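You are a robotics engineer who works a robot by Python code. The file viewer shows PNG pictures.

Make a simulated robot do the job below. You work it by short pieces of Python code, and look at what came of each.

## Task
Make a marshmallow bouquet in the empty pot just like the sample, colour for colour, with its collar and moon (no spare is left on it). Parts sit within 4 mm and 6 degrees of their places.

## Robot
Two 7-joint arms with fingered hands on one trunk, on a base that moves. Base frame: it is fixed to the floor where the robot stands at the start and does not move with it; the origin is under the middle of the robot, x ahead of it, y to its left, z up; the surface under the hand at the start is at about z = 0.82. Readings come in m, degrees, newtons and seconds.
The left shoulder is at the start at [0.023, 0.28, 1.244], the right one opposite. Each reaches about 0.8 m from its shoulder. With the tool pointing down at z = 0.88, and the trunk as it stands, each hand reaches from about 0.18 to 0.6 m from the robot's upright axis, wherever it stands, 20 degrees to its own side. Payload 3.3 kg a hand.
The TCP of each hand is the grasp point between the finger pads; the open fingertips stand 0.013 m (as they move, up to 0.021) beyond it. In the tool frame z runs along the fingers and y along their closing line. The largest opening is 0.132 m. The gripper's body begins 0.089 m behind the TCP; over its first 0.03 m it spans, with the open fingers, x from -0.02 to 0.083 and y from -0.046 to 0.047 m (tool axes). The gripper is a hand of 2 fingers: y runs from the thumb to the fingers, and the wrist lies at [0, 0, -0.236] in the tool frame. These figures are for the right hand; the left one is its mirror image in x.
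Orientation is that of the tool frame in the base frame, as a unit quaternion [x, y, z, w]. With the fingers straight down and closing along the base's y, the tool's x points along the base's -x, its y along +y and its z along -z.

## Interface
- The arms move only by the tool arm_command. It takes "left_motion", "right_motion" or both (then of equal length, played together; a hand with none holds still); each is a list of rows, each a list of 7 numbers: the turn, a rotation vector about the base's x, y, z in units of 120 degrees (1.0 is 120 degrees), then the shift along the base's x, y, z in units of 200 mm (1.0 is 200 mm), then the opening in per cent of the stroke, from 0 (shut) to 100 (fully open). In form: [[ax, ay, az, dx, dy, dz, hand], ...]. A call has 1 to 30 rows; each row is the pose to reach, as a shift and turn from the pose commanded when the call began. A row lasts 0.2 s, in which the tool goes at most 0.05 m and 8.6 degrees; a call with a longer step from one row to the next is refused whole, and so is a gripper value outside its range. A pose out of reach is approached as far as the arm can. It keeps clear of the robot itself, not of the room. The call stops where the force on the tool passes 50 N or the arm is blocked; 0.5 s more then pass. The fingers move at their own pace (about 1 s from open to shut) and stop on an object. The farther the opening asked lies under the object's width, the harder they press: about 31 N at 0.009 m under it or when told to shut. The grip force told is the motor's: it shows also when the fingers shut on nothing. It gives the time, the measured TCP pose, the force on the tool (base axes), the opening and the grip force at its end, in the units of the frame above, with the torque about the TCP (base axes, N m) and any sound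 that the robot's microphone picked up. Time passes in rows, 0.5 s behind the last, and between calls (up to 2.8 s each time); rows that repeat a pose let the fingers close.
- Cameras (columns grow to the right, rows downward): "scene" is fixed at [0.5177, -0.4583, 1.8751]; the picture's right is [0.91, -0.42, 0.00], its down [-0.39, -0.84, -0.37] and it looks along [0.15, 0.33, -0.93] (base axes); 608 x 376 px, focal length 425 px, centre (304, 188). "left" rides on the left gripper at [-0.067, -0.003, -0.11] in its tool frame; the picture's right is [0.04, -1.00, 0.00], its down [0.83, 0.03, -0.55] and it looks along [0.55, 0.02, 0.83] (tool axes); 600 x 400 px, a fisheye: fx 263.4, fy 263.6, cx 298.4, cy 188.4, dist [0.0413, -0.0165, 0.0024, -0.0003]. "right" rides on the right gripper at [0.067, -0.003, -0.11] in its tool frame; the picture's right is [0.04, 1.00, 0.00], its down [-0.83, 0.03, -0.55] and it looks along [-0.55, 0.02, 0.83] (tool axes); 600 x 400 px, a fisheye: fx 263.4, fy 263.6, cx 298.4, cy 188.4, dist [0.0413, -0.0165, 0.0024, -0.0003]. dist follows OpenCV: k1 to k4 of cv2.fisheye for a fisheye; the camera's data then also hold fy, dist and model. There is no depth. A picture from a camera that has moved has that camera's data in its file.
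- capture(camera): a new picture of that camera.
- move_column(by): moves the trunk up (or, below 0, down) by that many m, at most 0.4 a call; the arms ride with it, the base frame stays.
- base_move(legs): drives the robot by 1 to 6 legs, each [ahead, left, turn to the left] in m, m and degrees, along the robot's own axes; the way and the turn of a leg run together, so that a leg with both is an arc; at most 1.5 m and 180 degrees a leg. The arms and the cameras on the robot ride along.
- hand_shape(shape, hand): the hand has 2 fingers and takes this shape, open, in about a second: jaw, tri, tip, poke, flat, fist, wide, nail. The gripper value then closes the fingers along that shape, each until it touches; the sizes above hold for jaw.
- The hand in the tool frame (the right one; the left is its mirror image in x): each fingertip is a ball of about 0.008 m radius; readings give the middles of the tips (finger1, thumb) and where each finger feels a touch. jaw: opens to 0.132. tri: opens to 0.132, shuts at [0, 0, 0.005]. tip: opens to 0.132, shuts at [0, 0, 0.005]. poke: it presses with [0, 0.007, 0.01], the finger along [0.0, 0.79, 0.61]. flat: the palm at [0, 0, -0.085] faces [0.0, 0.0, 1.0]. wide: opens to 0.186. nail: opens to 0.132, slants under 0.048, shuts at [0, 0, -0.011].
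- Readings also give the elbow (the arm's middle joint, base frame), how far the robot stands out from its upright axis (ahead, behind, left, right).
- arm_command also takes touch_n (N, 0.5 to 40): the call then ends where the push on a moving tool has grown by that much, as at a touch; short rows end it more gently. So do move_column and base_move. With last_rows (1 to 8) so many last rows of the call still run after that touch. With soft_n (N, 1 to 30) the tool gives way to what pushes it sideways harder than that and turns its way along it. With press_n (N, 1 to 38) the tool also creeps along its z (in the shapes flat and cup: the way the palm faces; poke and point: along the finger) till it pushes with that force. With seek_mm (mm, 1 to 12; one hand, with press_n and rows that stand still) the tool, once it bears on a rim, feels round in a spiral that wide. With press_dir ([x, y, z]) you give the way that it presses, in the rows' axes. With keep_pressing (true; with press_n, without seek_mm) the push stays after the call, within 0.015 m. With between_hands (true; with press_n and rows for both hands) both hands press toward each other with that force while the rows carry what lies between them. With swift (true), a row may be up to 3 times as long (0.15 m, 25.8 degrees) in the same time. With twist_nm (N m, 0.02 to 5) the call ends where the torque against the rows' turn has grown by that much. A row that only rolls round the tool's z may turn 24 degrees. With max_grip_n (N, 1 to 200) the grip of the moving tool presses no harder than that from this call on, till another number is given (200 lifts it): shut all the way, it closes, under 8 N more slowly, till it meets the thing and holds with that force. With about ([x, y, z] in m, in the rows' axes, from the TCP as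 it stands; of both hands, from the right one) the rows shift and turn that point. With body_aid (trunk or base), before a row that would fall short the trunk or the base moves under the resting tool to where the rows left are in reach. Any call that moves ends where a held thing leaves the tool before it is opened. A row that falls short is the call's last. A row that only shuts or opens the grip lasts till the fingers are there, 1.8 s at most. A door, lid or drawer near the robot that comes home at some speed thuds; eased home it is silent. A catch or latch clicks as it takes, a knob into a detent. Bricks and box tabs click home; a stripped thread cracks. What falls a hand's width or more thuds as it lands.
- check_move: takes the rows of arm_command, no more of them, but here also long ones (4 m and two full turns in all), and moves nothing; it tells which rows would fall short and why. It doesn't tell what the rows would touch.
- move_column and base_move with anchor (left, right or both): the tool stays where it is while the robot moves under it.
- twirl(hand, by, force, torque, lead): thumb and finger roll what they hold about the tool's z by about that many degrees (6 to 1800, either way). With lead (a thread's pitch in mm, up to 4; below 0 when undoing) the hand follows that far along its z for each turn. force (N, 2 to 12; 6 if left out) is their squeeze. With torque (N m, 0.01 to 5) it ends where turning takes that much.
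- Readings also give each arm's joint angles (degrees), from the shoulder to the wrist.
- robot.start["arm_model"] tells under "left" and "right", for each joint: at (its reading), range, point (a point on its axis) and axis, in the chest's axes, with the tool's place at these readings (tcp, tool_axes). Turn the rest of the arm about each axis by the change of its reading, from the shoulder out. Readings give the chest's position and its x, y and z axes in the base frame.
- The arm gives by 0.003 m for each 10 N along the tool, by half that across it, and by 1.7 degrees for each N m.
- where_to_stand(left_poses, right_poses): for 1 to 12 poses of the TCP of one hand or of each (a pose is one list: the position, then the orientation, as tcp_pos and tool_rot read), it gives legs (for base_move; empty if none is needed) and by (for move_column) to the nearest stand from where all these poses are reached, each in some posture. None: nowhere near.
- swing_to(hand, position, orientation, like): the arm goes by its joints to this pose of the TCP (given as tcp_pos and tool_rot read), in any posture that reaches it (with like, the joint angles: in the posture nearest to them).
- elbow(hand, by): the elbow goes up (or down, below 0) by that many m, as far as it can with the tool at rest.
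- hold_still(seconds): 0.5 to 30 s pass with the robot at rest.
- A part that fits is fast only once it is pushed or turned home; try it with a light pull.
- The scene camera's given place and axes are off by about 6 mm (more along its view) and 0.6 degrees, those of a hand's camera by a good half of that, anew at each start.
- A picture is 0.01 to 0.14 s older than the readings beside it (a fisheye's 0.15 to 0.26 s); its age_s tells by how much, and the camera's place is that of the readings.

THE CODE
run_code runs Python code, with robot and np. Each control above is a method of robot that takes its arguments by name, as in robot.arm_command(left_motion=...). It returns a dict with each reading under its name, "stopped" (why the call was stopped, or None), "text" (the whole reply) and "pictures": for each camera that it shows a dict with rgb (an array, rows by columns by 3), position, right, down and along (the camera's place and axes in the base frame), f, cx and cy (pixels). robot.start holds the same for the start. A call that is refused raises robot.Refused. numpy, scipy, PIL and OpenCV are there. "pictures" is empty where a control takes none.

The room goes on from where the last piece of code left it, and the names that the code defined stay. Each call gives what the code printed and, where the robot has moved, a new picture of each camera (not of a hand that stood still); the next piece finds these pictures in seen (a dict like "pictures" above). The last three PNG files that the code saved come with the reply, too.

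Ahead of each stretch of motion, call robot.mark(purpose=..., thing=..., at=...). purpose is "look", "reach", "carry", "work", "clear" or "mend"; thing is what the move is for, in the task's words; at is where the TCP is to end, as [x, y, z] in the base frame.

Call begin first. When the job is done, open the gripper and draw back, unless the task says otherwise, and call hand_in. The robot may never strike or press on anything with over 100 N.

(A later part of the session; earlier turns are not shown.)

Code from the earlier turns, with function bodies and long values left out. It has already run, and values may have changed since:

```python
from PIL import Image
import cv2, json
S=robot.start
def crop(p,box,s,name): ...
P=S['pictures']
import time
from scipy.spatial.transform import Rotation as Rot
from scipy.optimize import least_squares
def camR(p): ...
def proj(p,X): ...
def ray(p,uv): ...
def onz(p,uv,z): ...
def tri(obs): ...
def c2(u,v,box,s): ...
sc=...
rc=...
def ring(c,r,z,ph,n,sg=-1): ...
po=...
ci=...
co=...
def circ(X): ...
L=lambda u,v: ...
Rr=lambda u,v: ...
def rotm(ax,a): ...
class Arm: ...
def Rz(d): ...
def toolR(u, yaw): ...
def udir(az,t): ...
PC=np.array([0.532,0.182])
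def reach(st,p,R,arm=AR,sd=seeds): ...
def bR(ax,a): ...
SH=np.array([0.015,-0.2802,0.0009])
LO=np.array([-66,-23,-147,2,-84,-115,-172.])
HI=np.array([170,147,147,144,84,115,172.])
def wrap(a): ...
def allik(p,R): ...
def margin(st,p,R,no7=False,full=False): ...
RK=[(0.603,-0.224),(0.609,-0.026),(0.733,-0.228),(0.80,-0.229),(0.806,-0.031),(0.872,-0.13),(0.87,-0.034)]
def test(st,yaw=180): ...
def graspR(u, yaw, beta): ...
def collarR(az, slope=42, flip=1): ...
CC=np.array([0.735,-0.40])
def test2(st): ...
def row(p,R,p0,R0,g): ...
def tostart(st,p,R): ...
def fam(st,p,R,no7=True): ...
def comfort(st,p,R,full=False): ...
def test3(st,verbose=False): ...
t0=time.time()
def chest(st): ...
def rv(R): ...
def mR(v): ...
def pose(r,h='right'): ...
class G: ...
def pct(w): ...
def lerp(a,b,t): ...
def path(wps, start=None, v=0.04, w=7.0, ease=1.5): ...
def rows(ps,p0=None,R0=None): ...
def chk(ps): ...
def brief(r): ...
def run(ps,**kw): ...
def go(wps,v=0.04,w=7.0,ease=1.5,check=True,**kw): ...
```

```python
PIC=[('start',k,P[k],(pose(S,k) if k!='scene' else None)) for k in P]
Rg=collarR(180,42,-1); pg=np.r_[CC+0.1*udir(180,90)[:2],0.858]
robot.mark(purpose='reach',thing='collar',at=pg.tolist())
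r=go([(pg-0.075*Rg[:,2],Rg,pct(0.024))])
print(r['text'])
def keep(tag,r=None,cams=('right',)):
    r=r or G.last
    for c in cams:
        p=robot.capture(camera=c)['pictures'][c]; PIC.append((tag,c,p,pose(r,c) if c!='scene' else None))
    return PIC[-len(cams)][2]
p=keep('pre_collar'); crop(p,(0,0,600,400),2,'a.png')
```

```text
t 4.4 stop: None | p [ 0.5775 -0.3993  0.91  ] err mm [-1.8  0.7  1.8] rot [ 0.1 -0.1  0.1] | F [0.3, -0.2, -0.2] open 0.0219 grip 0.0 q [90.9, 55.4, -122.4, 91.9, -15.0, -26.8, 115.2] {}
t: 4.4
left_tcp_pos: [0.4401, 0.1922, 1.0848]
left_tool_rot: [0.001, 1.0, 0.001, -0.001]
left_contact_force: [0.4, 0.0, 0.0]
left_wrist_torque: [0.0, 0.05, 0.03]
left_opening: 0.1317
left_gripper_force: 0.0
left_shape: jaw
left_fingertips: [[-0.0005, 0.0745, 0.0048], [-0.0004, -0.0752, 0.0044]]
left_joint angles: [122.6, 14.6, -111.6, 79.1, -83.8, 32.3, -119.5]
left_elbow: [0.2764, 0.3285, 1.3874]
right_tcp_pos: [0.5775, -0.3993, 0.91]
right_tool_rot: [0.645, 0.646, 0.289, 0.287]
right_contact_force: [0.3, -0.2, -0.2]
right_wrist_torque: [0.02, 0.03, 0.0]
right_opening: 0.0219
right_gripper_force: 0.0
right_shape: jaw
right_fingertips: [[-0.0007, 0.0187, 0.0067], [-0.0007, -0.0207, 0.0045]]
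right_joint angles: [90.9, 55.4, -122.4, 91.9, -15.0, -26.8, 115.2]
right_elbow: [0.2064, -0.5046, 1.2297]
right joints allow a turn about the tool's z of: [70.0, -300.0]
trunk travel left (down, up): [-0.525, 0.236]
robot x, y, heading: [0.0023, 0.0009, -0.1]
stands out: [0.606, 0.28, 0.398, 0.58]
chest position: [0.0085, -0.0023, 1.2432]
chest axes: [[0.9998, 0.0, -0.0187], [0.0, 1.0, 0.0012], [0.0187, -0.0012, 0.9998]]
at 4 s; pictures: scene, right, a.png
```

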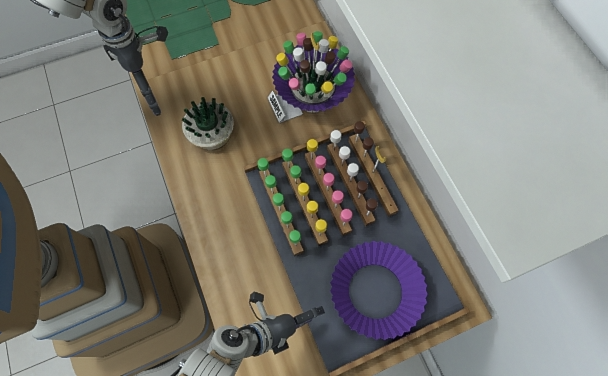

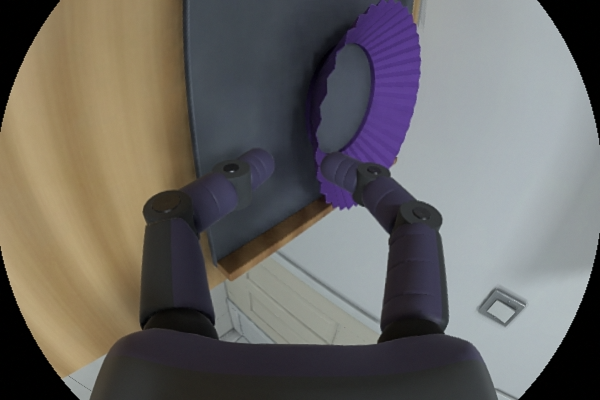

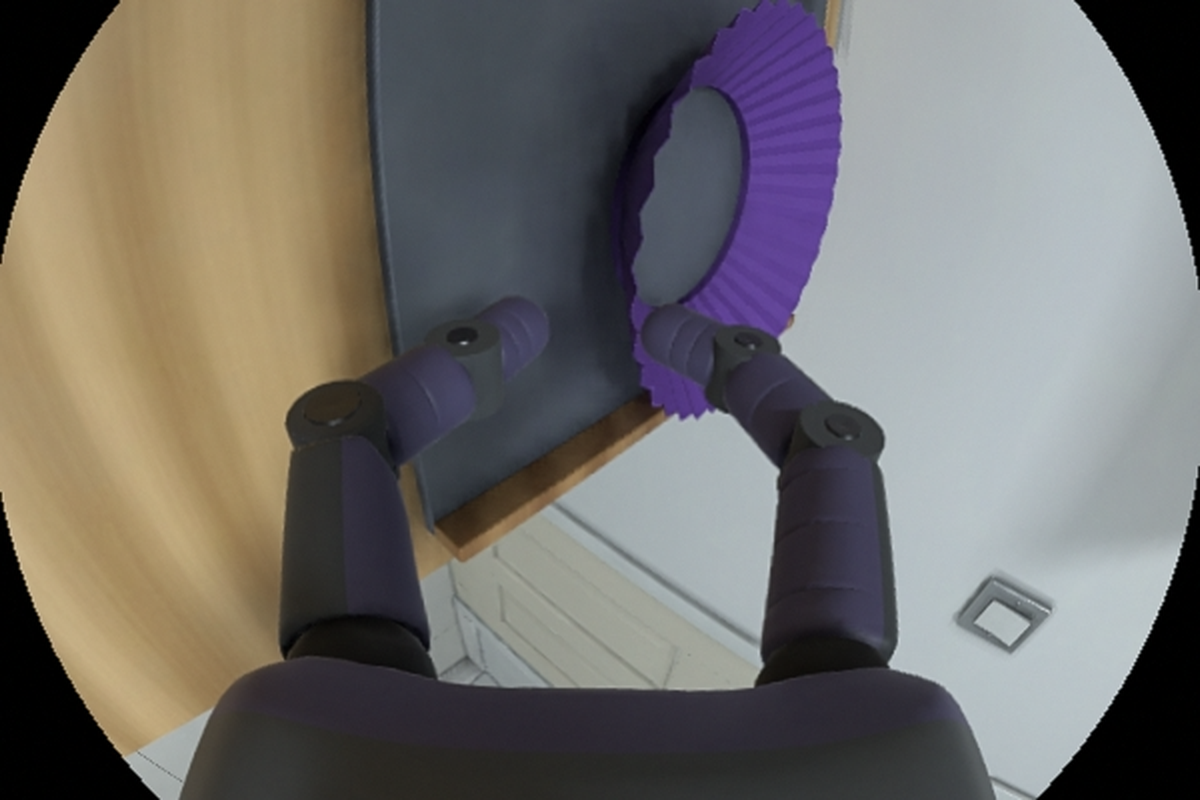

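```python
crop(p,(290,0,440,220),5,'a.png')
ps_=keep('pre_collar',cams=('scene',))
def purple(im):
    a=im.astype(float); return (a[...,2]-a[...,1])/(a[...,2]+a[...,1]+10)
from scipy import ndimage as ndi
m=purple(p['rgb']); Image.fromarray((np.clip(m*2.5,0,1)*255).astype('uint8')).crop((290,0,440,220)).resize((750,1100)).save('b.png')
for k in ('right',):
    for t,c,pp,tp in PIC:
        if c==k: print(t,tp[1].T@(pp['position']-tp[0]),(tp[1].T@camR(pp)).T.ravel())
ft=np.array(r['right_fingertips']); pp,RR=pose(r); print(proj(p,pp+ft@RR.T))
```

```text
start [ 0.0672 -0.0032 -0.1098] [ 0.0401  0.9992  0.0015 -0.8343  0.0343 -0.5502 -0.5498  0.0209  0.835 ]
pre_collar [ 0.0656 -0.0025 -0.109 ] [ 0.0382  0.9993  0.0002 -0.8328  0.032  -0.5526 -0.5522  0.0209  0.8334]
[[334.9143 172.719 ]
 [256.9882 172.3371]]
at 4 s; pictures: a.png, b.png
```

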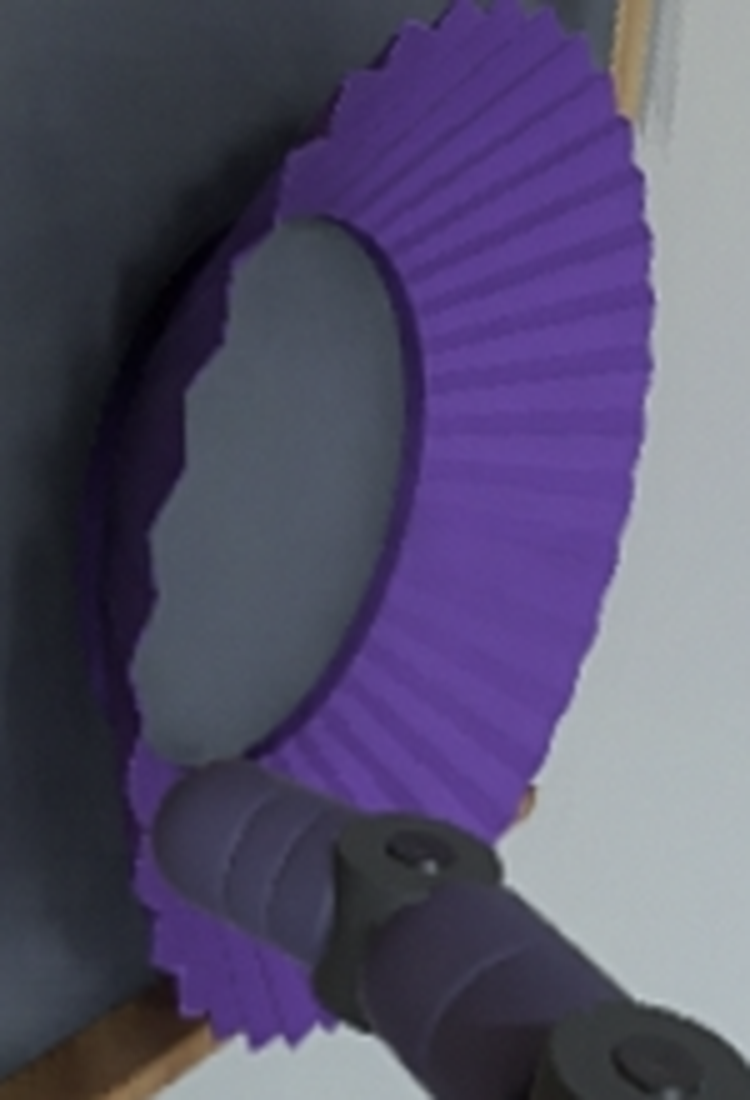

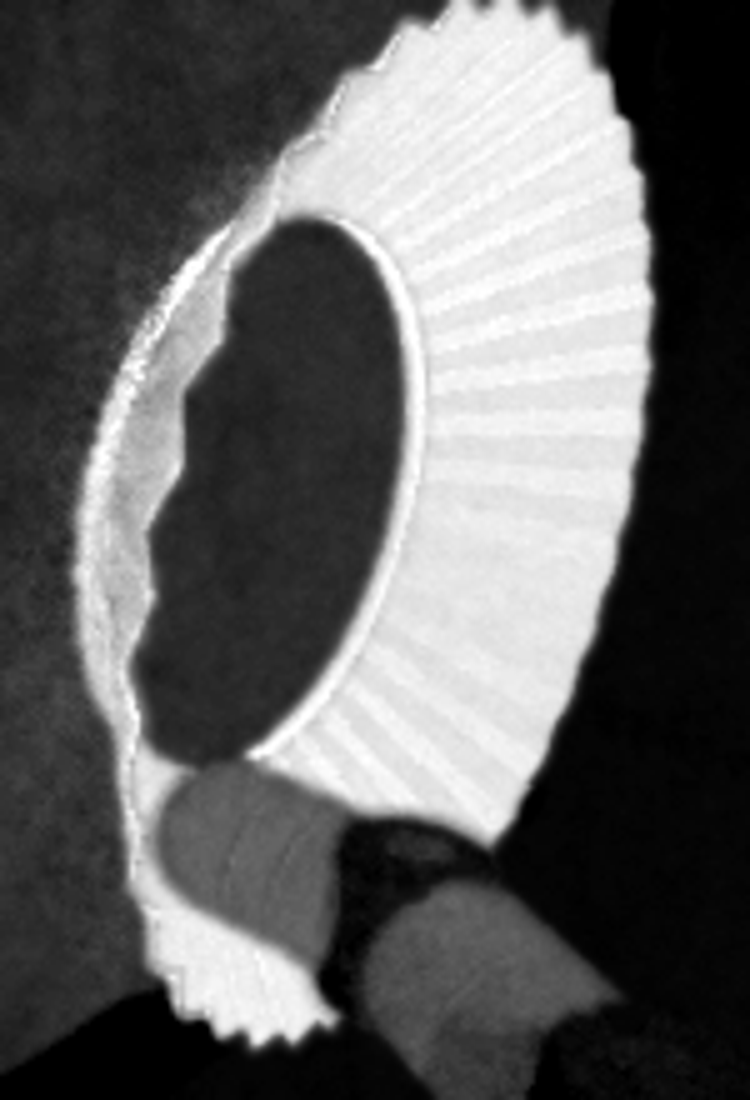

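```python
def snap(c='right'):
    r=robot.capture(camera=c); p=r['pictures'][c]; p['cam']=c
    if c!='scene': p['tool']=pose(r,c); p['ft']=np.array(r[c+'_fingertips'])
    p['rd']={k:v for k,v in r.items() if k!='pictures'}
    return p
for k in P:
    P[k]['cam']=k
    if k!='scene': P[k]['tool']=pose(S,k); P[k]['ft']=np.array(S[k+'_fingertips'])
p1=snap(); print(p1['tool'][0],p1['tool'][1].T@(p1['position']-p1['tool'][0]),p1['ft'])
CAL={c:np.zeros(6) for c in ('right','left','scene')}
def fix(p,cal=None):
    d=(CAL if cal is None else cal)[p['cam']]; R=camR(p); R2=R@mR(d[3:]); q=dict(p)
    q['position']=np.array(p['position'])+R@d[:3]; q['right'],q['down'],q['along']=R2.T; return q
crop(P['right'],(130,130,210,210),8,'a.png'); crop(P['right'],(400,140,480,220),8,'b.png'); crop(p1,(220,130,380,210),7,'c.png')
for p in (P['right'],p1): print(proj(p,p['tool'][0]+p['ft']@p['tool'][1].T))
```

```text
Traceback (most recent call last):
  File "code17", line 10, in <module>
    p1=snap(); print(p1['tool'][0],p1['tool'][1].T@(p1['position']-p1['tool'][0]),p1['ft'])
  File "code17", line 4, in snap
    if c!='scene': p['tool']=pose(r,c); p['ft']=np.array(r[c+'_fingertips'])
                             ~~~~^^^^^
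  File "code14", line 6, in pose
    def pose(r,h='right'): return np.array(r[h+'_tcp_pos']),Rot.from_quat(r[h+'_tool_rot']).as_matrix()
                                           ~^^^^^^^^^^^^^^
KeyError: 'right_tcp_pos'
at 4 s; pictures: none, as the robot has not moved
```

```python
c=robot.capture(camera='right'); print({k:v for k,v in c.items() if k!='pictures'})
for q in (G.last['pictures']['right'],seen['right'],PIC[3][2],c['pictures']['right']): print(q['position'],q['along'],q['right'],q['age_s'])
print(pose(G.last))
q=G.last['pictures']['right']; tp=pose(G.last); print(tp[1].T@(q['position']-tp[0]),(tp[1].T@camR(q)).T.ravel())
```

```text
{'stopped': None, 'text': 'taken', 'taken': ''}
Traceback (most recent call last):
  File "code18", line 3, in <module>
    for q in (G.last['pictures']['right'],seen['right'],PIC[3][2],c['pictures']['right']): print(q['position'],q['along'],q['right'],q['age_s'])
              ~~~~~~~~~~~~~~~~~~^^^^^^^^^
KeyError: 'right'
at 4 s; pictures: none, as the robot has not moved
```

```python
print(seen.keys())
for q in [x for x in (seen.get('right'),PIC[3][2],c['pictures']['right']) if x]: print(q['position'],q['along'],q['right'],q['age_s'])
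print(pose(G.last))
tp=pose(S); q=P['right']; CT=tp[1].T@(q['position']-tp[0]); CR=tp[1].T@camR(q)
def tool_of(q):
    R=camR(q)@CR.T; return np.array(q['position'])-R@CT,R
print(tool_of(c['pictures']['right']),G.p)
```

```text
dict_keys(['scene', 'right', 'left'])
[ 0.4946 -0.334   0.9811] [ 0.6356 -0.5495 -0.5423] [0.6676 0.0384 0.7436] 0.174
[ 0.4946 -0.334   0.9811] [ 0.6356 -0.5495 -0.5423] [0.6676 0.0384 0.7436] 0.174
[ 0.4946 -0.334   0.9811] [ 0.6356 -0.5495 -0.5423] [0.6676 0.0384 0.7436] 0.174
(array([ 0.5775, -0.3993,  0.91  ]), array([[-0.0024,  0.668 ,  0.7442],
       [ 1.    ,  0.0001,  0.0032],
       [ 0.002 ,  0.7442, -0.668 ]]))
(array([ 0.5785, -0.4012,  0.9101]), array([[ 0.0009,  0.667 ,  0.7451],
       [ 1.    , -0.0018,  0.0003],
       [ 0.0015,  0.7451, -0.667 ]])) [ 0.5793 -0.4     0.9082]
at 4 s; pictures: none, as the robot has not moved
```

```python
def snap(c='right'):
    p=robot.capture(camera=c)['pictures'][c]; p['cam']=c; r=G.last
    if c!='scene': p['tool']=pose(r,c); p['ft']=np.array(r[c+'_fingertips']); p['cmd']=(G.p.copy(),G.R.copy()); p['open']=r[c+'_opening']
    return p
p1=snap()
CAL={c:np.zeros(6) for c in ('right','left','scene')}
def fix(p,cal=None):
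    d=(CAL if cal is None else cal)[p['cam']]; R=camR(p); R2=R@mR(d[3:]); q=dict(p)
    q['position']=np.array(p['position'])+R@d[:3]; q['right'],q['down'],q['along']=R2.T; return q
crop(P['right'],(130,130,210,210),8,'a.png'); crop(P['right'],(400,140,480,220),8,'b.png'); crop(p1,(220,130,380,210),7,'c.png')
for p in (P['right'],p1): 
    t,R=tool_of(p); print(proj(p,t+p['ft']@R.T))
```

```text
[[433.7093 181.4378]
 [165.8321 170.7526]]
[[335.7982 175.344 ]
 [258.792  174.8128]]
at 4 s; pictures: a.png, b.png, c.png
```

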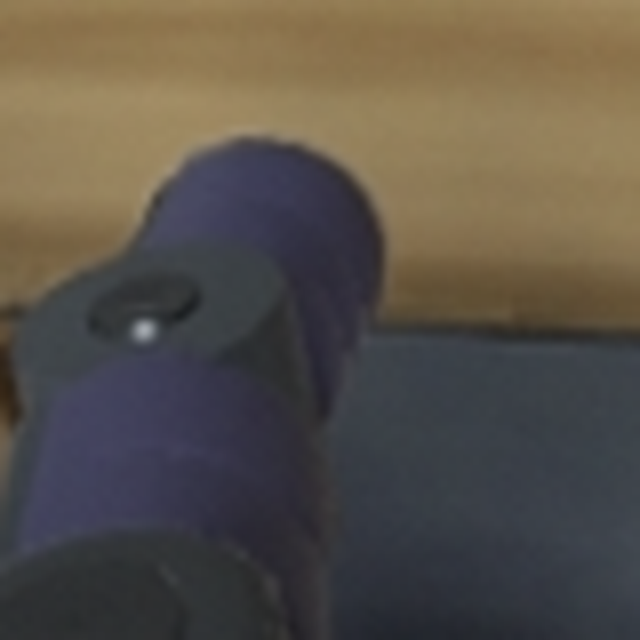

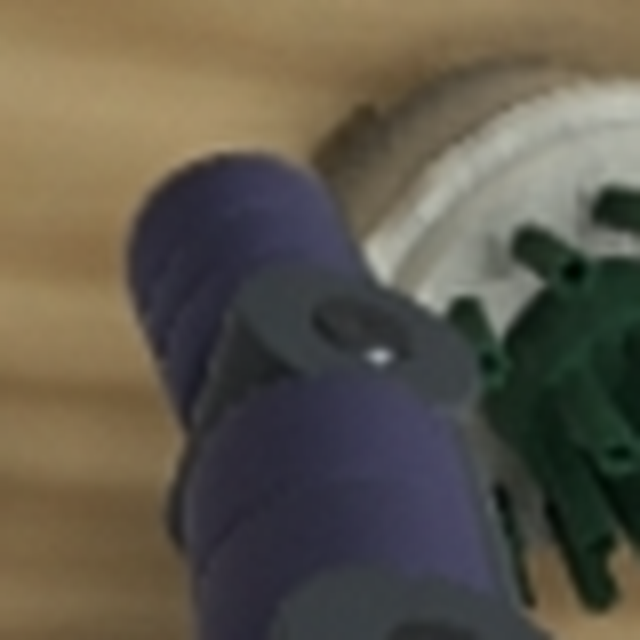

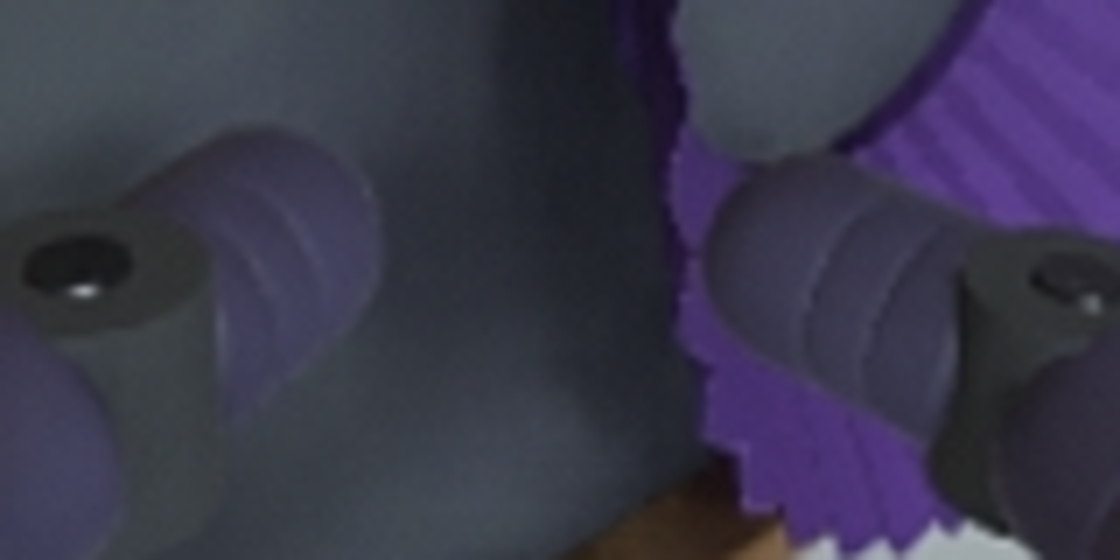

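```python
def circ_res(p,uv,c,r,z):
    # pixel distance from points to the picture of a level circle
    a=np.linspace(0,2*np.pi,181); Q=proj(p,np.c_[c[0]+r*np.cos(a),c[1]+r*np.sin(a),np.full(181,z)])
    return curve_res(Q,uv)
def curve_res(Q,uv):
    A=Q[:-1]; B=Q[1:]-Q[:-1]; d=uv[:,None]-A[None]; t=np.clip((d*B).sum(-1)/((B*B).sum(-1)+1e-12),0,1)
    e=d-t[...,None]*B; n=np.linalg.norm(e,axis=-1); i=n.argmin(1); k=np.arange(len(uv))
    return n[k,i]*np.sign(B[i,0]*e[k,i,1]-B[i,1]*e[k,i,0])
cv=lambda L_,box,s:np.array([c2(*u,box,s) for u in L_])
co1=cv([(440,20),(380,60),(310,145),(255,240),(205,365),(168,500),(143,635),(135,740),(135,850),(165,980),(235,1040),(310,1035),(510,825),(552,735),(598,610),(632,485),(650,365),(651,270),(638,160),(605,75),(565,28)],(290,0),5)
ci1=cv([(310,218),(360,243),(395,305),(406,400),(400,500),(378,590),(335,670),(280,735),(200,767)],(290,0),5)
ci0=cv([(100,237),(150,213),(210,222),(262,265),(286,320),(262,352),(200,360),(140,337)],(150,165),4)
co0=cv([(100,200),(180,203),(260,238),(320,298),(349,365),(335,420),(280,455),(210,464)],(150,165),4)
HS=[(i,j) for i in range(5) for j in range(5) if sc[i][j]]
hs=np.array([c2(*sc[i][j],(235,105),4) for i,j in HS]); hr=np.array([c2(*rc[i][j],(150,165),4) for i,j in HS])
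def rack(x,ij): 
    ij=np.array(ij,float); return (np.c_[ij[:,0]*x[3],ij[:,1]*x[4],0*ij[:,0]])@Rz(x[5]).T+x[:3]
def potpts(x):
    # x: cx,cy,phase,ro,zo,ri,zi,zc
    return ring(x[:2],x[3],x[4],x[2],12,1),ring(x[:2],x[5],x[6],x[2],6,1),np.array([x[0],x[1],x[7]])
lo_=cv([(153,167),(273,325),(450,407),(648,400),(815,302),(913,135)],(230,0),7); lo_k=[3,4,5,6,7,8]
li_=cv([(400,168),(597,207),(737,67)],(230,0),7); li_k=[2,3,4]; lc_=cv([(537,20)],(230,0),7)
ro_=cv([(655,368),(603,308),(515,300),(413,350)],(420,130),8); ro_k=[4,5,6,7]
ri_=cv([(547,466),(458,532)],(420,130),8); ri_k=[3,4]
po_k=[(2-k)%12 for k in range(12)]
FT=[(P['right'],np.array([[429.3,172.6],[162.6,161.4]])),(p1,np.array([[335.9,166.9],[256.9,164.2]]))]
def res1(x):
    cal=dict(right=x[0:6],left=x[6:12],scene=x[12:18]); rk=x[18:24]; pt=x[24:32]; cl=x[32:38]
    s,r0,l0,r1=[fix(p,cal) for p in (P['scene'],P['right'],P['left'],p1)]
    o=[x[0:3]/0.003,x[3:6]/0.005,x[6:9]/0.003,x[9:12]/0.005,x[12:15]/[0.005,0.005,0.008],x[15:18]/0.008]
    H=rack(rk,HS); o+=[(proj(s,H)-hs).ravel()/0.5,(proj(r0,H)-hr).ravel()/0.5]
    O,I,C=potpts(pt)
    o+=[(proj(l0,O[lo_k])-lo_).ravel()/0.4,(proj(l0,I[li_k])-li_).ravel()/0.4,(proj(l0,C)-lc_).ravel()/0.4,(proj(r0,O[ro_k])-ro_).ravel()/0.5,(proj(r0,I[ri_k])-ri_).ravel()/0.5,(proj(s,O[po_k])-po).ravel()/0.5,(proj(s,C)-cv([(293,215)],(165,80),8)).ravel()/1.5]
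    o+=[circ_res(s,co,cl[:2],cl[2],cl[3])/1.0,circ_res(s,ci,cl[:2],cl[4],cl[5])/1.0,circ_res(r1,co1,cl[:2],cl[2],cl[3])/1.2,circ_res(r1,ci1,cl[:2],cl[4],cl[5])/0.7,circ_res(r0,co0,cl[:2],cl[2],cl[3])/1.0,circ_res(r0,ci0,cl[:2],cl[4],cl[5])/1.0]
    for p,uv in FT:
        t,R=tool_of(p); o.append((proj(fix(p,cal),t+p['ft']@R.T)-uv).ravel()/1.5)
    return np.concatenate(o)
x0=np.r_[np.zeros(18),0.603,-0.224,0.928,0.066,0.05,-2,0.532,0.182,15.4,0.058,0.895,0.027,0.918,0.95,0.735,-0.4,0.112,0.87,0.064,0.826]
r=least_squares(res1,x0,x_scale=np.r_[np.full(23,1e-3),1,1e-3,1e-3,1,np.full(11,1e-3)]); X1=r.x
sd=np.sqrt(np.diag(np.linalg.inv(r.jac.T@r.jac)))
print(np.std(r.fun)); 
for n,sl in (('right',slice(0,6)),('left',slice(6,12)),('scene',slice(12,18)),('rack',slice(18,24)),('pot',slice(24,32)),('collar',slice(32,38))): print(n,X1[sl],sd[sl])
print(r.fun[-8:])
```

```text
0.6232145141822087
right [ 0.0007  0.0036 -0.0023 -0.0109  0.0014 -0.0034] [0.0006 0.0005 0.001  0.0021 0.0019 0.0025]
left [ 0.005  -0.0051  0.0024  0.0013  0.0028  0.0042] [0.0022 0.002  0.0019 0.0044 0.0041 0.0042]
scene [ 0.005   0.0046 -0.0104  0.0027  0.0066 -0.0042] [0.0036 0.0039 0.0036 0.0036 0.0036 0.003 ]
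rack [ 0.6136 -0.2272  0.9273  0.0661  0.0502 -1.5531] [0.0017 0.0007 0.0018 0.0004 0.0002 0.174 ]
pot [ 0.536   0.1755 15.7077  0.0563  0.9068  0.0265  0.9304  0.9372] [0.0018 0.0021 0.2648 0.0004 0.0025 0.0003 0.0024 0.0039]
collar [ 0.7457 -0.4096  0.1117  0.8785  0.0638  0.8312] [0.0023 0.0012 0.0009 0.0014 0.0006 0.0017]
[ 0.6226  0.2515  2.5547  0.0875 -1.6327 -0.5599  0.5786  0.6531]
at 4 s; pictures: none, as the robot has not moved
```

```python
CAL=dict(right=X1[0:6],left=X1[6:12],scene=X1[12:18]); CL=X1[32:38].copy()
def off():
    # measured tool minus commanded
    return tool_of(snap())[0]-G.p
o=off(); print(o)
Rg=collarR(180,42.5,-1); pg=np.r_[CL[:2]+CL[2]*udir(180,90)[:2],CL[3]]+0.013*Rg[:,2]-o
print(pg)
robot.mark(purpose='reach',thing='collar',at=pg.tolist())
r=go([(pg-0.035*Rg[:,2],Rg,G.g,0.015),(pg,Rg,G.g,0,0.02)],v=0.03)
p2=snap(); crop(p2,(180,0,480,300),3.5,'a.png')
```

```text
[-0.0008 -0.0012  0.0019]
[ 0.6443 -0.4085  0.8678]
t 5.8 stop: None | p [ 0.6425 -0.408   0.869 ] err mm [-1.8  0.5  1.2] rot [-0.   0.2  0.3] | F [-0.3, 0.0, 0.1] open 0.0226 grip 0.1 q [82.8, 40.8, -122.2, 63.5, -11.2, -12.7, 116.7] {}
at 6 s; pictures: scene, right, a.png
```

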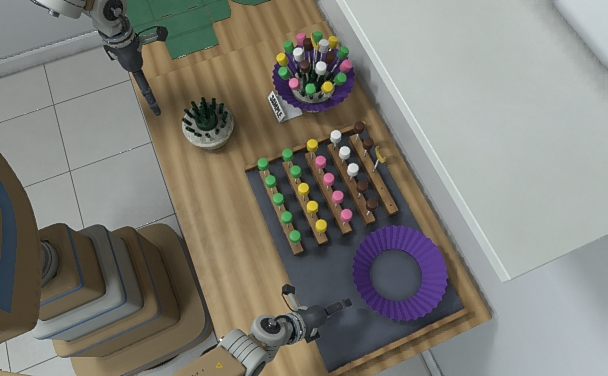

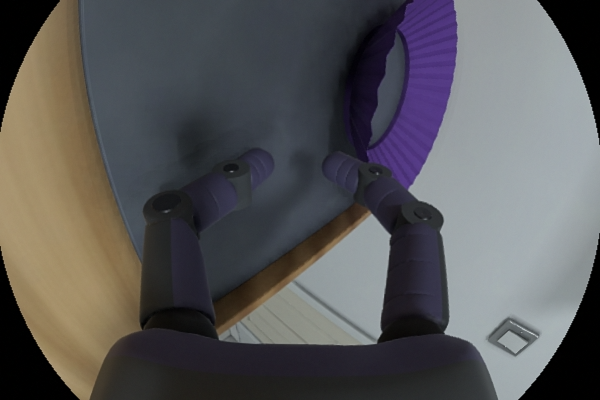

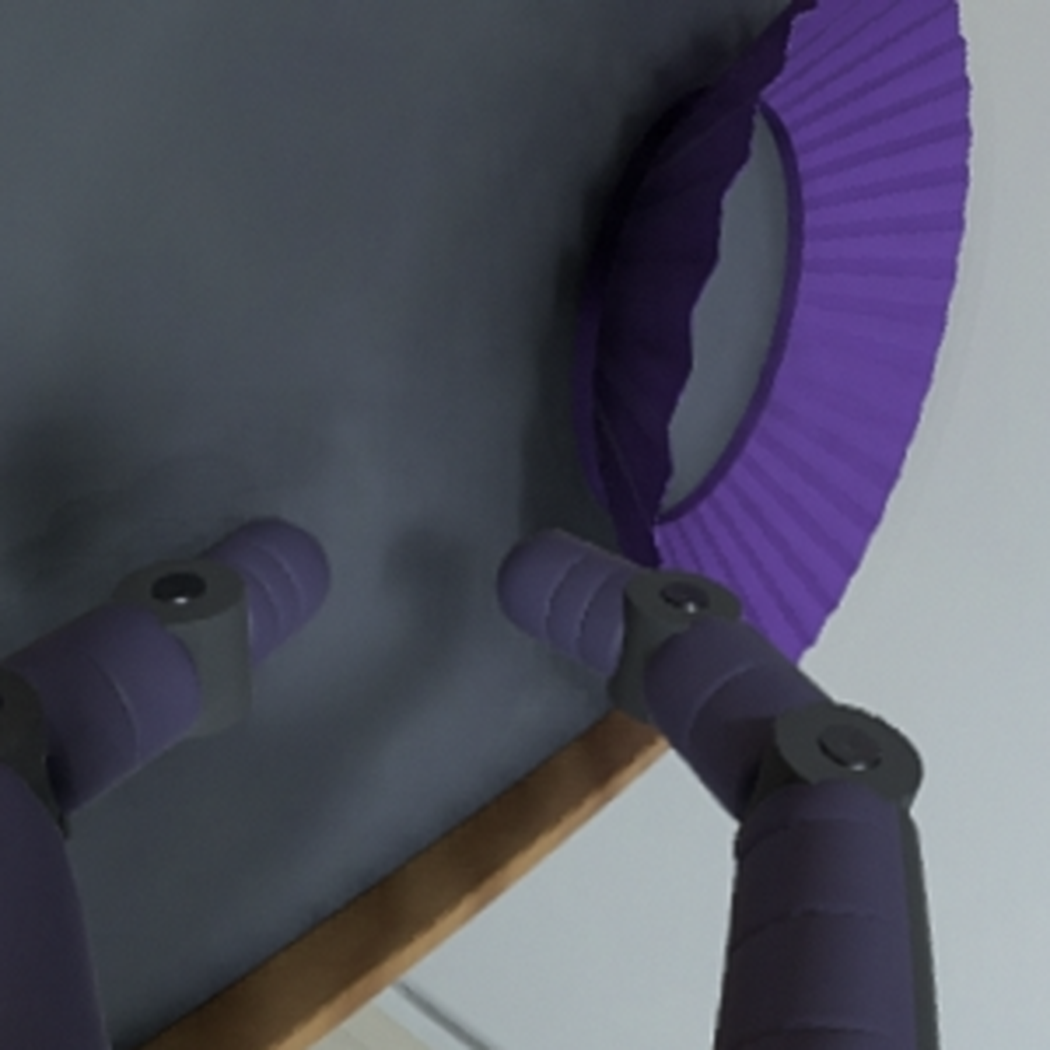

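```python
s2=snap('scene'); crop(s2,(300,215,460,335),6,'a.png'); crop(p2,(330,0,470,200),5,'b.png')
def overlay(p,curves,box,s,name,pts=None):
    im=np.array(Image.fromarray(p['rgb']).crop(box).resize((int((box[2]-box[0])*s),int((box[3]-box[1])*s)),Image.BICUBIC)).copy()
    q=fix(p)
    for C in curves:
        uv=(proj(q,C)+0.5-np.array(box[:2]))*s
        cv2.polylines(im,[np.round(uv*16).astype(np.int32)],False,(255,60,0),1,cv2.LINE_AA,4)
    if pts is not None:
        for uv in (proj(q,pts)+0.5-np.array(box[:2]))*s:
            if np.isfinite(uv).all(): cv2.circle(im,tuple(np.round(uv*16).astype(int)),32,(255,0,0),-1,cv2.LINE_AA,4)
    if name: Image.fromarray(im).save(name)
    return im
def circle(c,r,n=(0,0,1),k=90):
    n=np.array(n,float); a=np.cross(n,[1,0.01,0.02]); a/=np.linalg.norm(a); b=np.cross(n,a); t=np.linspace(0,2*np.pi,k)[:,None]
    return np.array(c)+r*(np.cos(t)*a+np.sin(t)*b)
overlay(p1,[circle([*CL[:2],CL[3]],CL[2]),circle([*CL[:2],CL[5]],CL[4]),np.array([p1['tool'][0],pg-0.035*Rg[:,2],pg])],(230,0,440,220),4.5,'c.png')
```

```text
at 6 s; pictures: a.png, b.png, c.png
```

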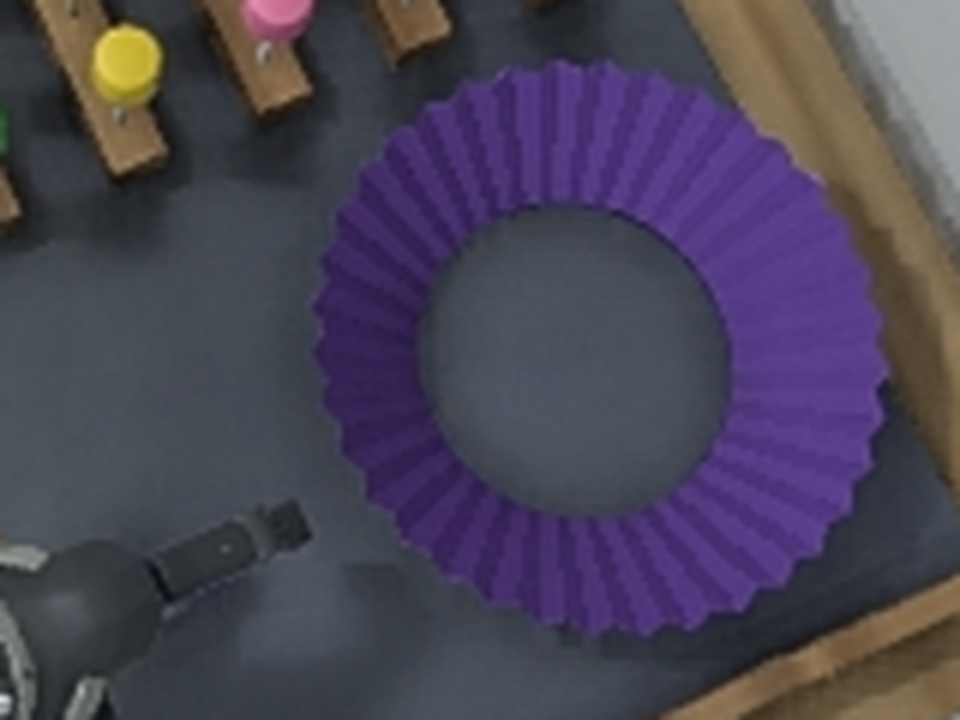

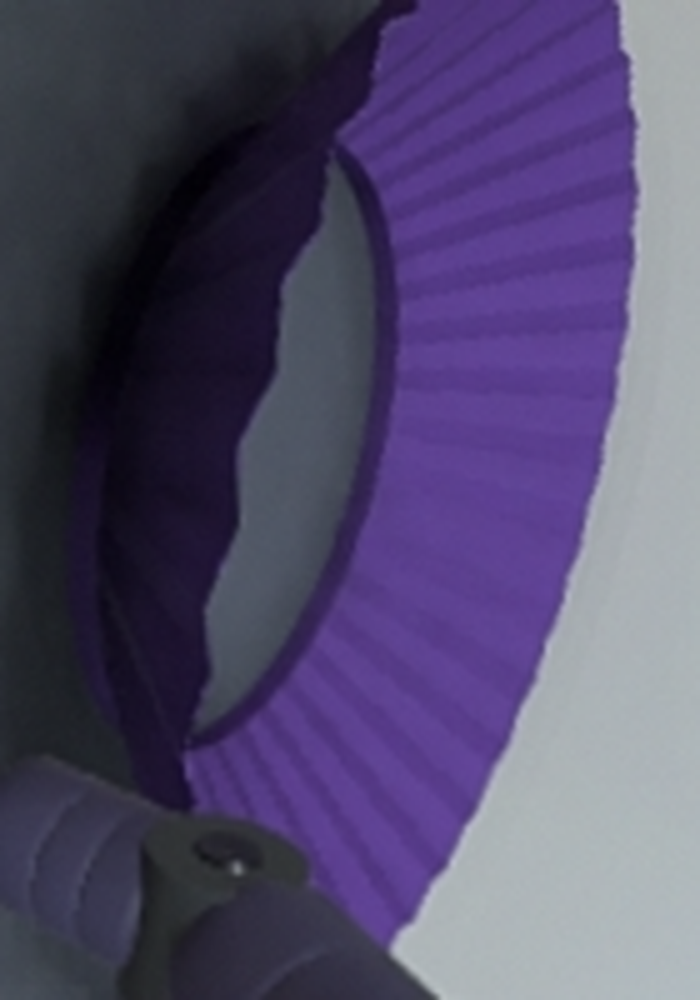

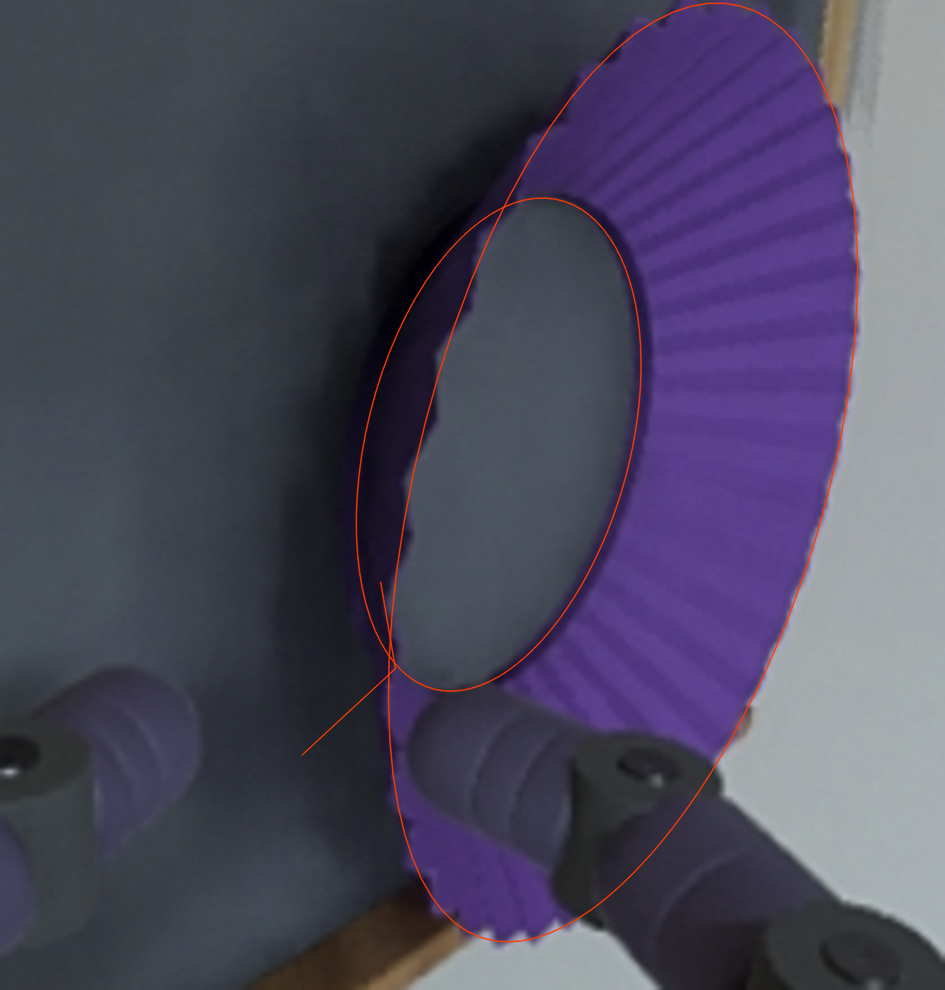

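```python
co2=cv([(395,15),(350,100),(322,190),(282,290),(262,400),(238,490),(210,600),(205,710),(420,905),(490,780),(545,650),(585,530),(612,400),(630,270),(636,150),(622,30)],(330,0),5)
ci2=cv([(340,155),(365,210),(376,300),(372,400),(355,490),(325,580),(280,665),(235,718),(200,735)],(330,0),5)
cos2=cv([(585,63),(720,105),(830,200),(882,350),(860,490),(770,590),(625,632),(480,595),(365,485),(320,330),(350,200),(450,98)],(300,215),6)
cis2=cv([(570,208),(665,243),(722,320),(725,410),(670,492),(580,517),(480,484),(425,400),(428,295),(485,228)],(300,215),6)
def res2(x):
    cal=dict(right=x[0:6],left=x[6:12],scene=x[12:18]); cl=x[32:38]; c_=x[38:40]
    s,r2=fix(s2,cal),fix(p2,cal)
    a=res1(x[:38]); 
    k=18+4*len(HS)+12+6+2+8+4+24; a[k:k+2]=0
    return np.r_[a,circ_res(s,cos2,c_,cl[2],cl[3])/0.6,circ_res(s,cis2,c_,cl[4],cl[5])/0.6,circ_res(r2,co2,c_,cl[2],cl[3])/1.2,circ_res(r2,ci2,c_,cl[4],cl[5])/0.7,(x[31]-0.95)/0.02]
r=least_squares(res2,np.r_[X1,0.8,-0.4],x_scale=np.r_[np.full(23,1e-3),1,1e-3,1e-3,1,np.full(13,1e-3)]); X2=r.x
sd=np.sqrt(np.diag(np.linalg.inv(r.jac.T@r.jac))); print(np.std(r.fun))
for n,sl in (('right',slice(0,6)),('left',slice(6,12)),('scene',slice(12,18)),('rack',slice(18,24)),('pot',slice(24,32)),('collar',slice(32,40))): print(n,X2[sl],sd[sl])
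CAL=dict(right=X2[0:6],left=X2[6:12],scene=X2[12:18]); CL=X2[32:38].copy(); CL[:2]=X2[38:40]
o=off(); print(o)
pg=np.r_[CL[:2]+CL[2]*udir(180,90)[:2],CL[3]]+0.012*Rg[:,2]-o; print(pg,comfort((0,0,0,0),pg,Rg,True))
print(chk(path([(pg-0.04*Rg[:,2],Rg,30),(pg,Rg,30),(pg+[-0.01,0,0.05],Rg,0)])))
t,R=tool_of(p2)
overlay(s2,[circle([*CL[:2],CL[3]],CL[2]),circle([*CL[:2],CL[5]],CL[4])],(300,215,460,335),6,'a.png',pts=t+p2['ft']@R.T);
```

```text
0.6382284557550637
right [ 0.0009  0.0037 -0.0021 -0.0102  0.0009 -0.0027] [0.0005 0.0005 0.001  0.0021 0.0017 0.0023]
left [ 0.0067 -0.0044  0.003   0.0017  0.0038  0.005 ] [0.0021 0.002  0.0018 0.0044 0.0042 0.0042]
scene [ 0.0042  0.005  -0.007   0.0027  0.0061 -0.0038] [0.0035 0.0037 0.0029 0.0035 0.0035 0.0027]
rack [ 0.6123 -0.2271  0.9285  0.0658  0.05   -1.5897] [0.0014 0.0007 0.0016 0.0003 0.0002 0.1622]
pot [ 0.5351  0.1736 15.6852  0.056   0.9085  0.0264  0.9318  0.9348] [0.0016 0.002  0.2628 0.0004 0.0023 0.0003 0.0023 0.0041]
collar [ 0.745  -0.4095  0.1111  0.8786  0.0639  0.8309  0.8072 -0.3941] [0.0017 0.001  0.0006 0.0011 0.0004 0.0013 0.0022 0.001 ]
[-0.0022  0.0007  0.0016]
[ 0.7071 -0.3949  0.8689] (-99, None)
every row is in reach
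at 6 s; pictures: scene, a.png
```

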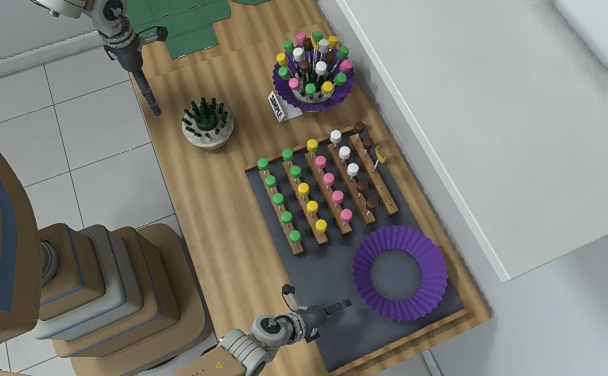

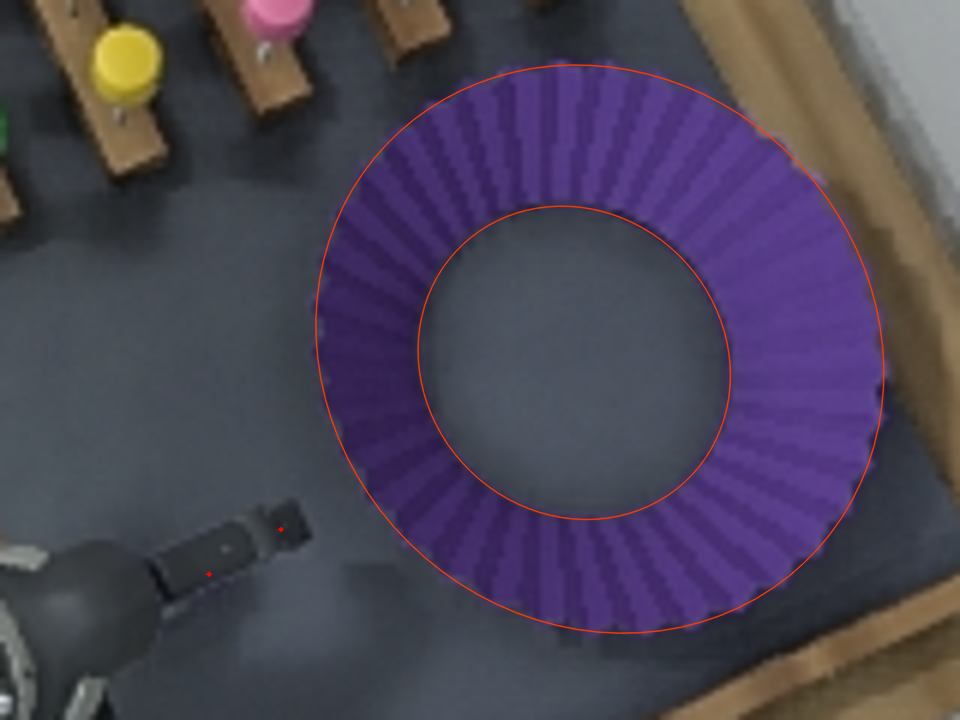

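```python
robot.mark(purpose='mend',thing='collar',at=pg.tolist())
r=go([(pg-0.045*Rg[:,2]-[0.045,0,0],Rg,pct(0.044))],v=0.03)
def sync(r):
    G.last=r; G.p,G.R=pose(r); brief(r); G.log.append({k:v for k,v in r.items() if k!='pictures'})
r=robot.base_move(legs=[[0.045,0,0]]); sync(r); print(r['robot x, y, heading'],r['chest position'])
p3=snap(); l3=snap('left'); print(tool_of(p3)[0])
overlay(p3,[circle([*CL[:2],CL[3]],CL[2]),circle([*CL[:2],CL[5]],CL[4]),np.array([G.p,pg+o])],(200,0,480,240),4,'a.png');
crop(l3,(220,0,400,130),6,'b.png')
```

```text
t 6.8 stop: None | p [ 0.6263 -0.3957  0.8993] err mm [-2.6 -0.8  0. ] rot [-0.1  0.1  0. ] | F [0.9, 0.2, -1.0] open 0.0422 grip 0.1 q [88.2, 45.6, -120.7, 75.7, -16.5, -18.9, 117.2] {}
t 8.2 stop: None | p [ 0.6726 -0.3937  0.8991] err mm [0. 0. 0.] rot [0. 0. 0.] | F [0.3, 0.0, 0.0] open 0.0424 grip 0.1 q [88.2, 45.5, -120.7, 75.6, -16.5, -18.8, 117.2] {}
[0.0388, -0.002, 0.0] [0.0538, -0.0015, 1.2422]
[ 0.6719 -0.3958  0.8997]
at 8 s; pictures: scene, right, left, a.png, b.png
```

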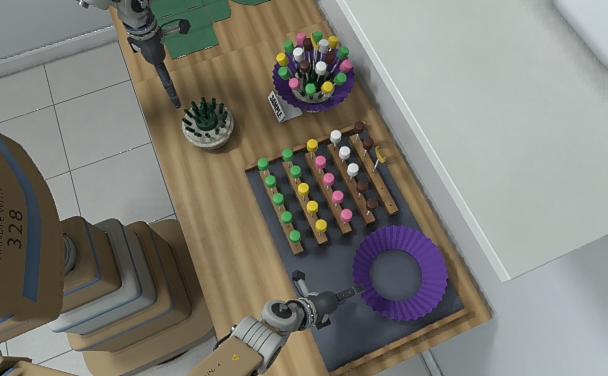

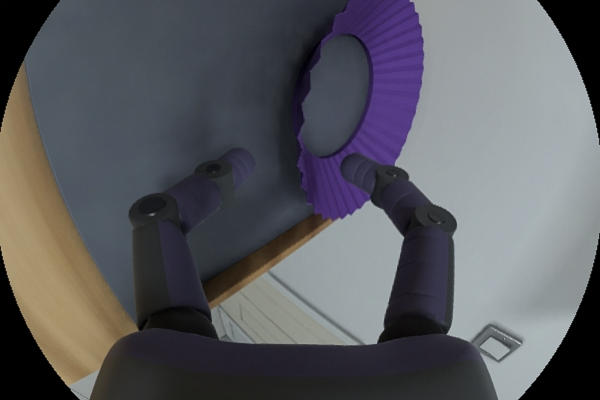

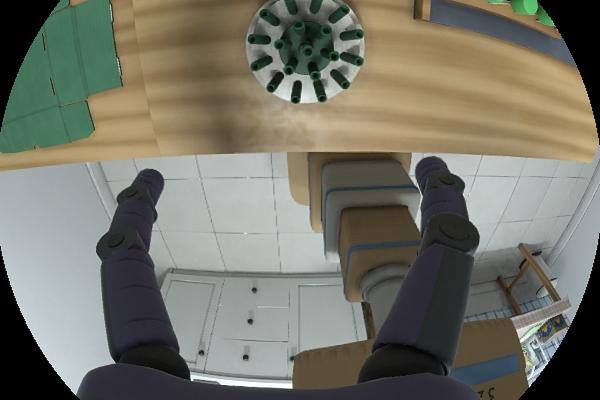

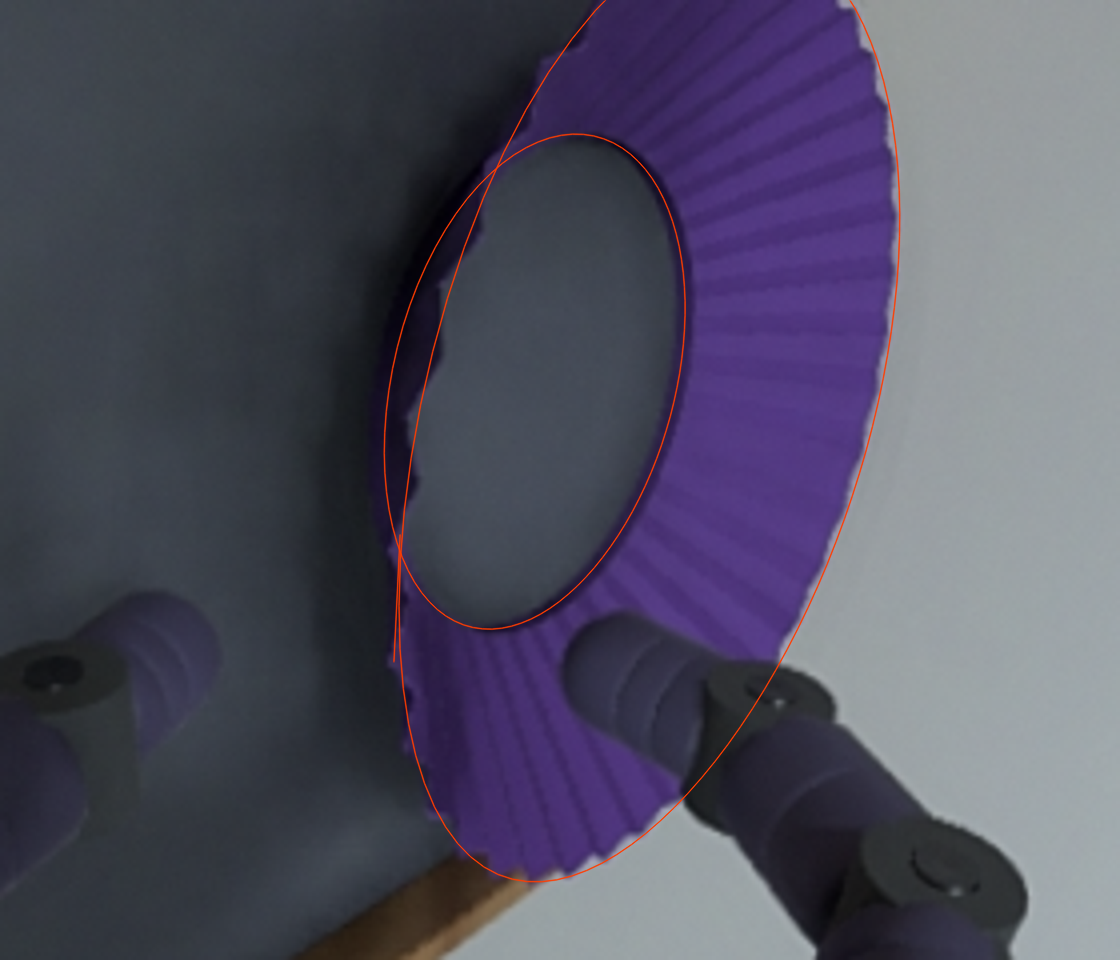

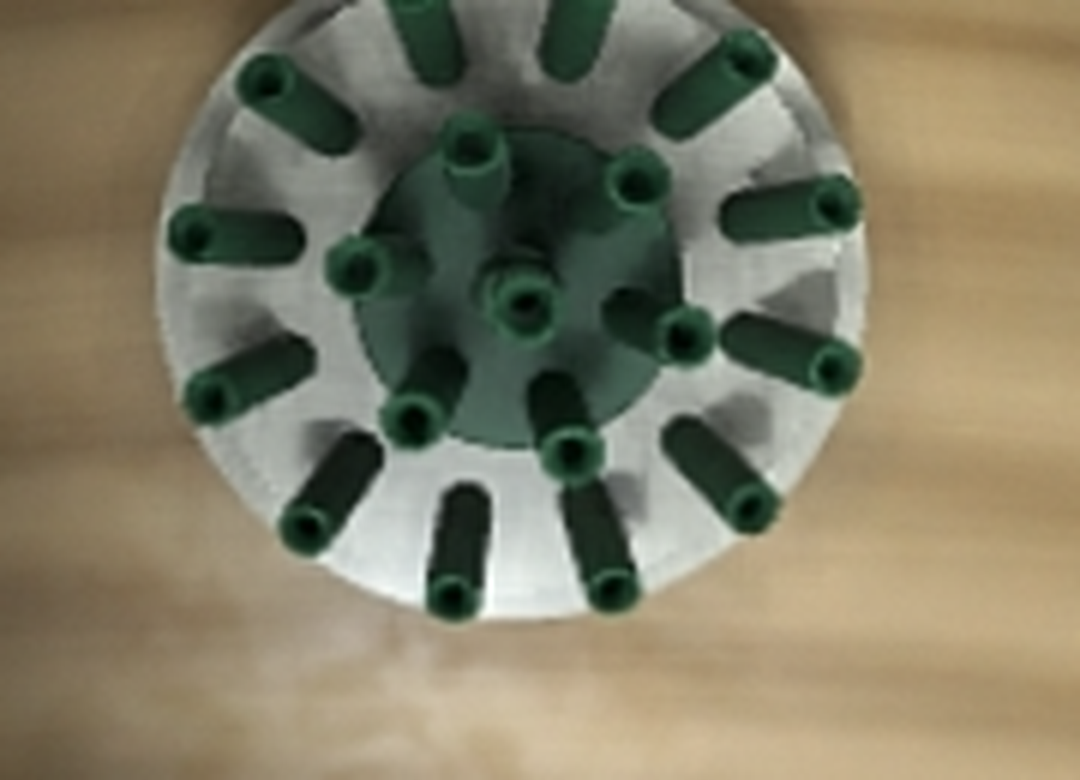

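```python
tgt=G.p+0.044*Rg[:,2]
robot.mark(purpose='reach',thing='collar',at=tgt.tolist())
r=go([(tgt,G.R,G.g)],v=0.008)
p4=snap()
overlay(p4,[circle([*CL[:2],CL[3]],CL[2]),circle([*CL[:2],CL[5]],CL[4])],(200,0,480,260),4,'a.png');
```

```text
t 10.1 stop: None | p [ 0.7037 -0.3945  0.8718] err mm [-1.3 -0.8  2.4] rot [ 0.1 -0.1 -0.1] | F [0.9, -0.5, -0.5] open 0.0424 grip 0.1 q [81.5, 36.9, -119.2, 58.1, -13.5, -11.1, 116.1] {}
at 10 s; pictures: scene, right, a.png
```

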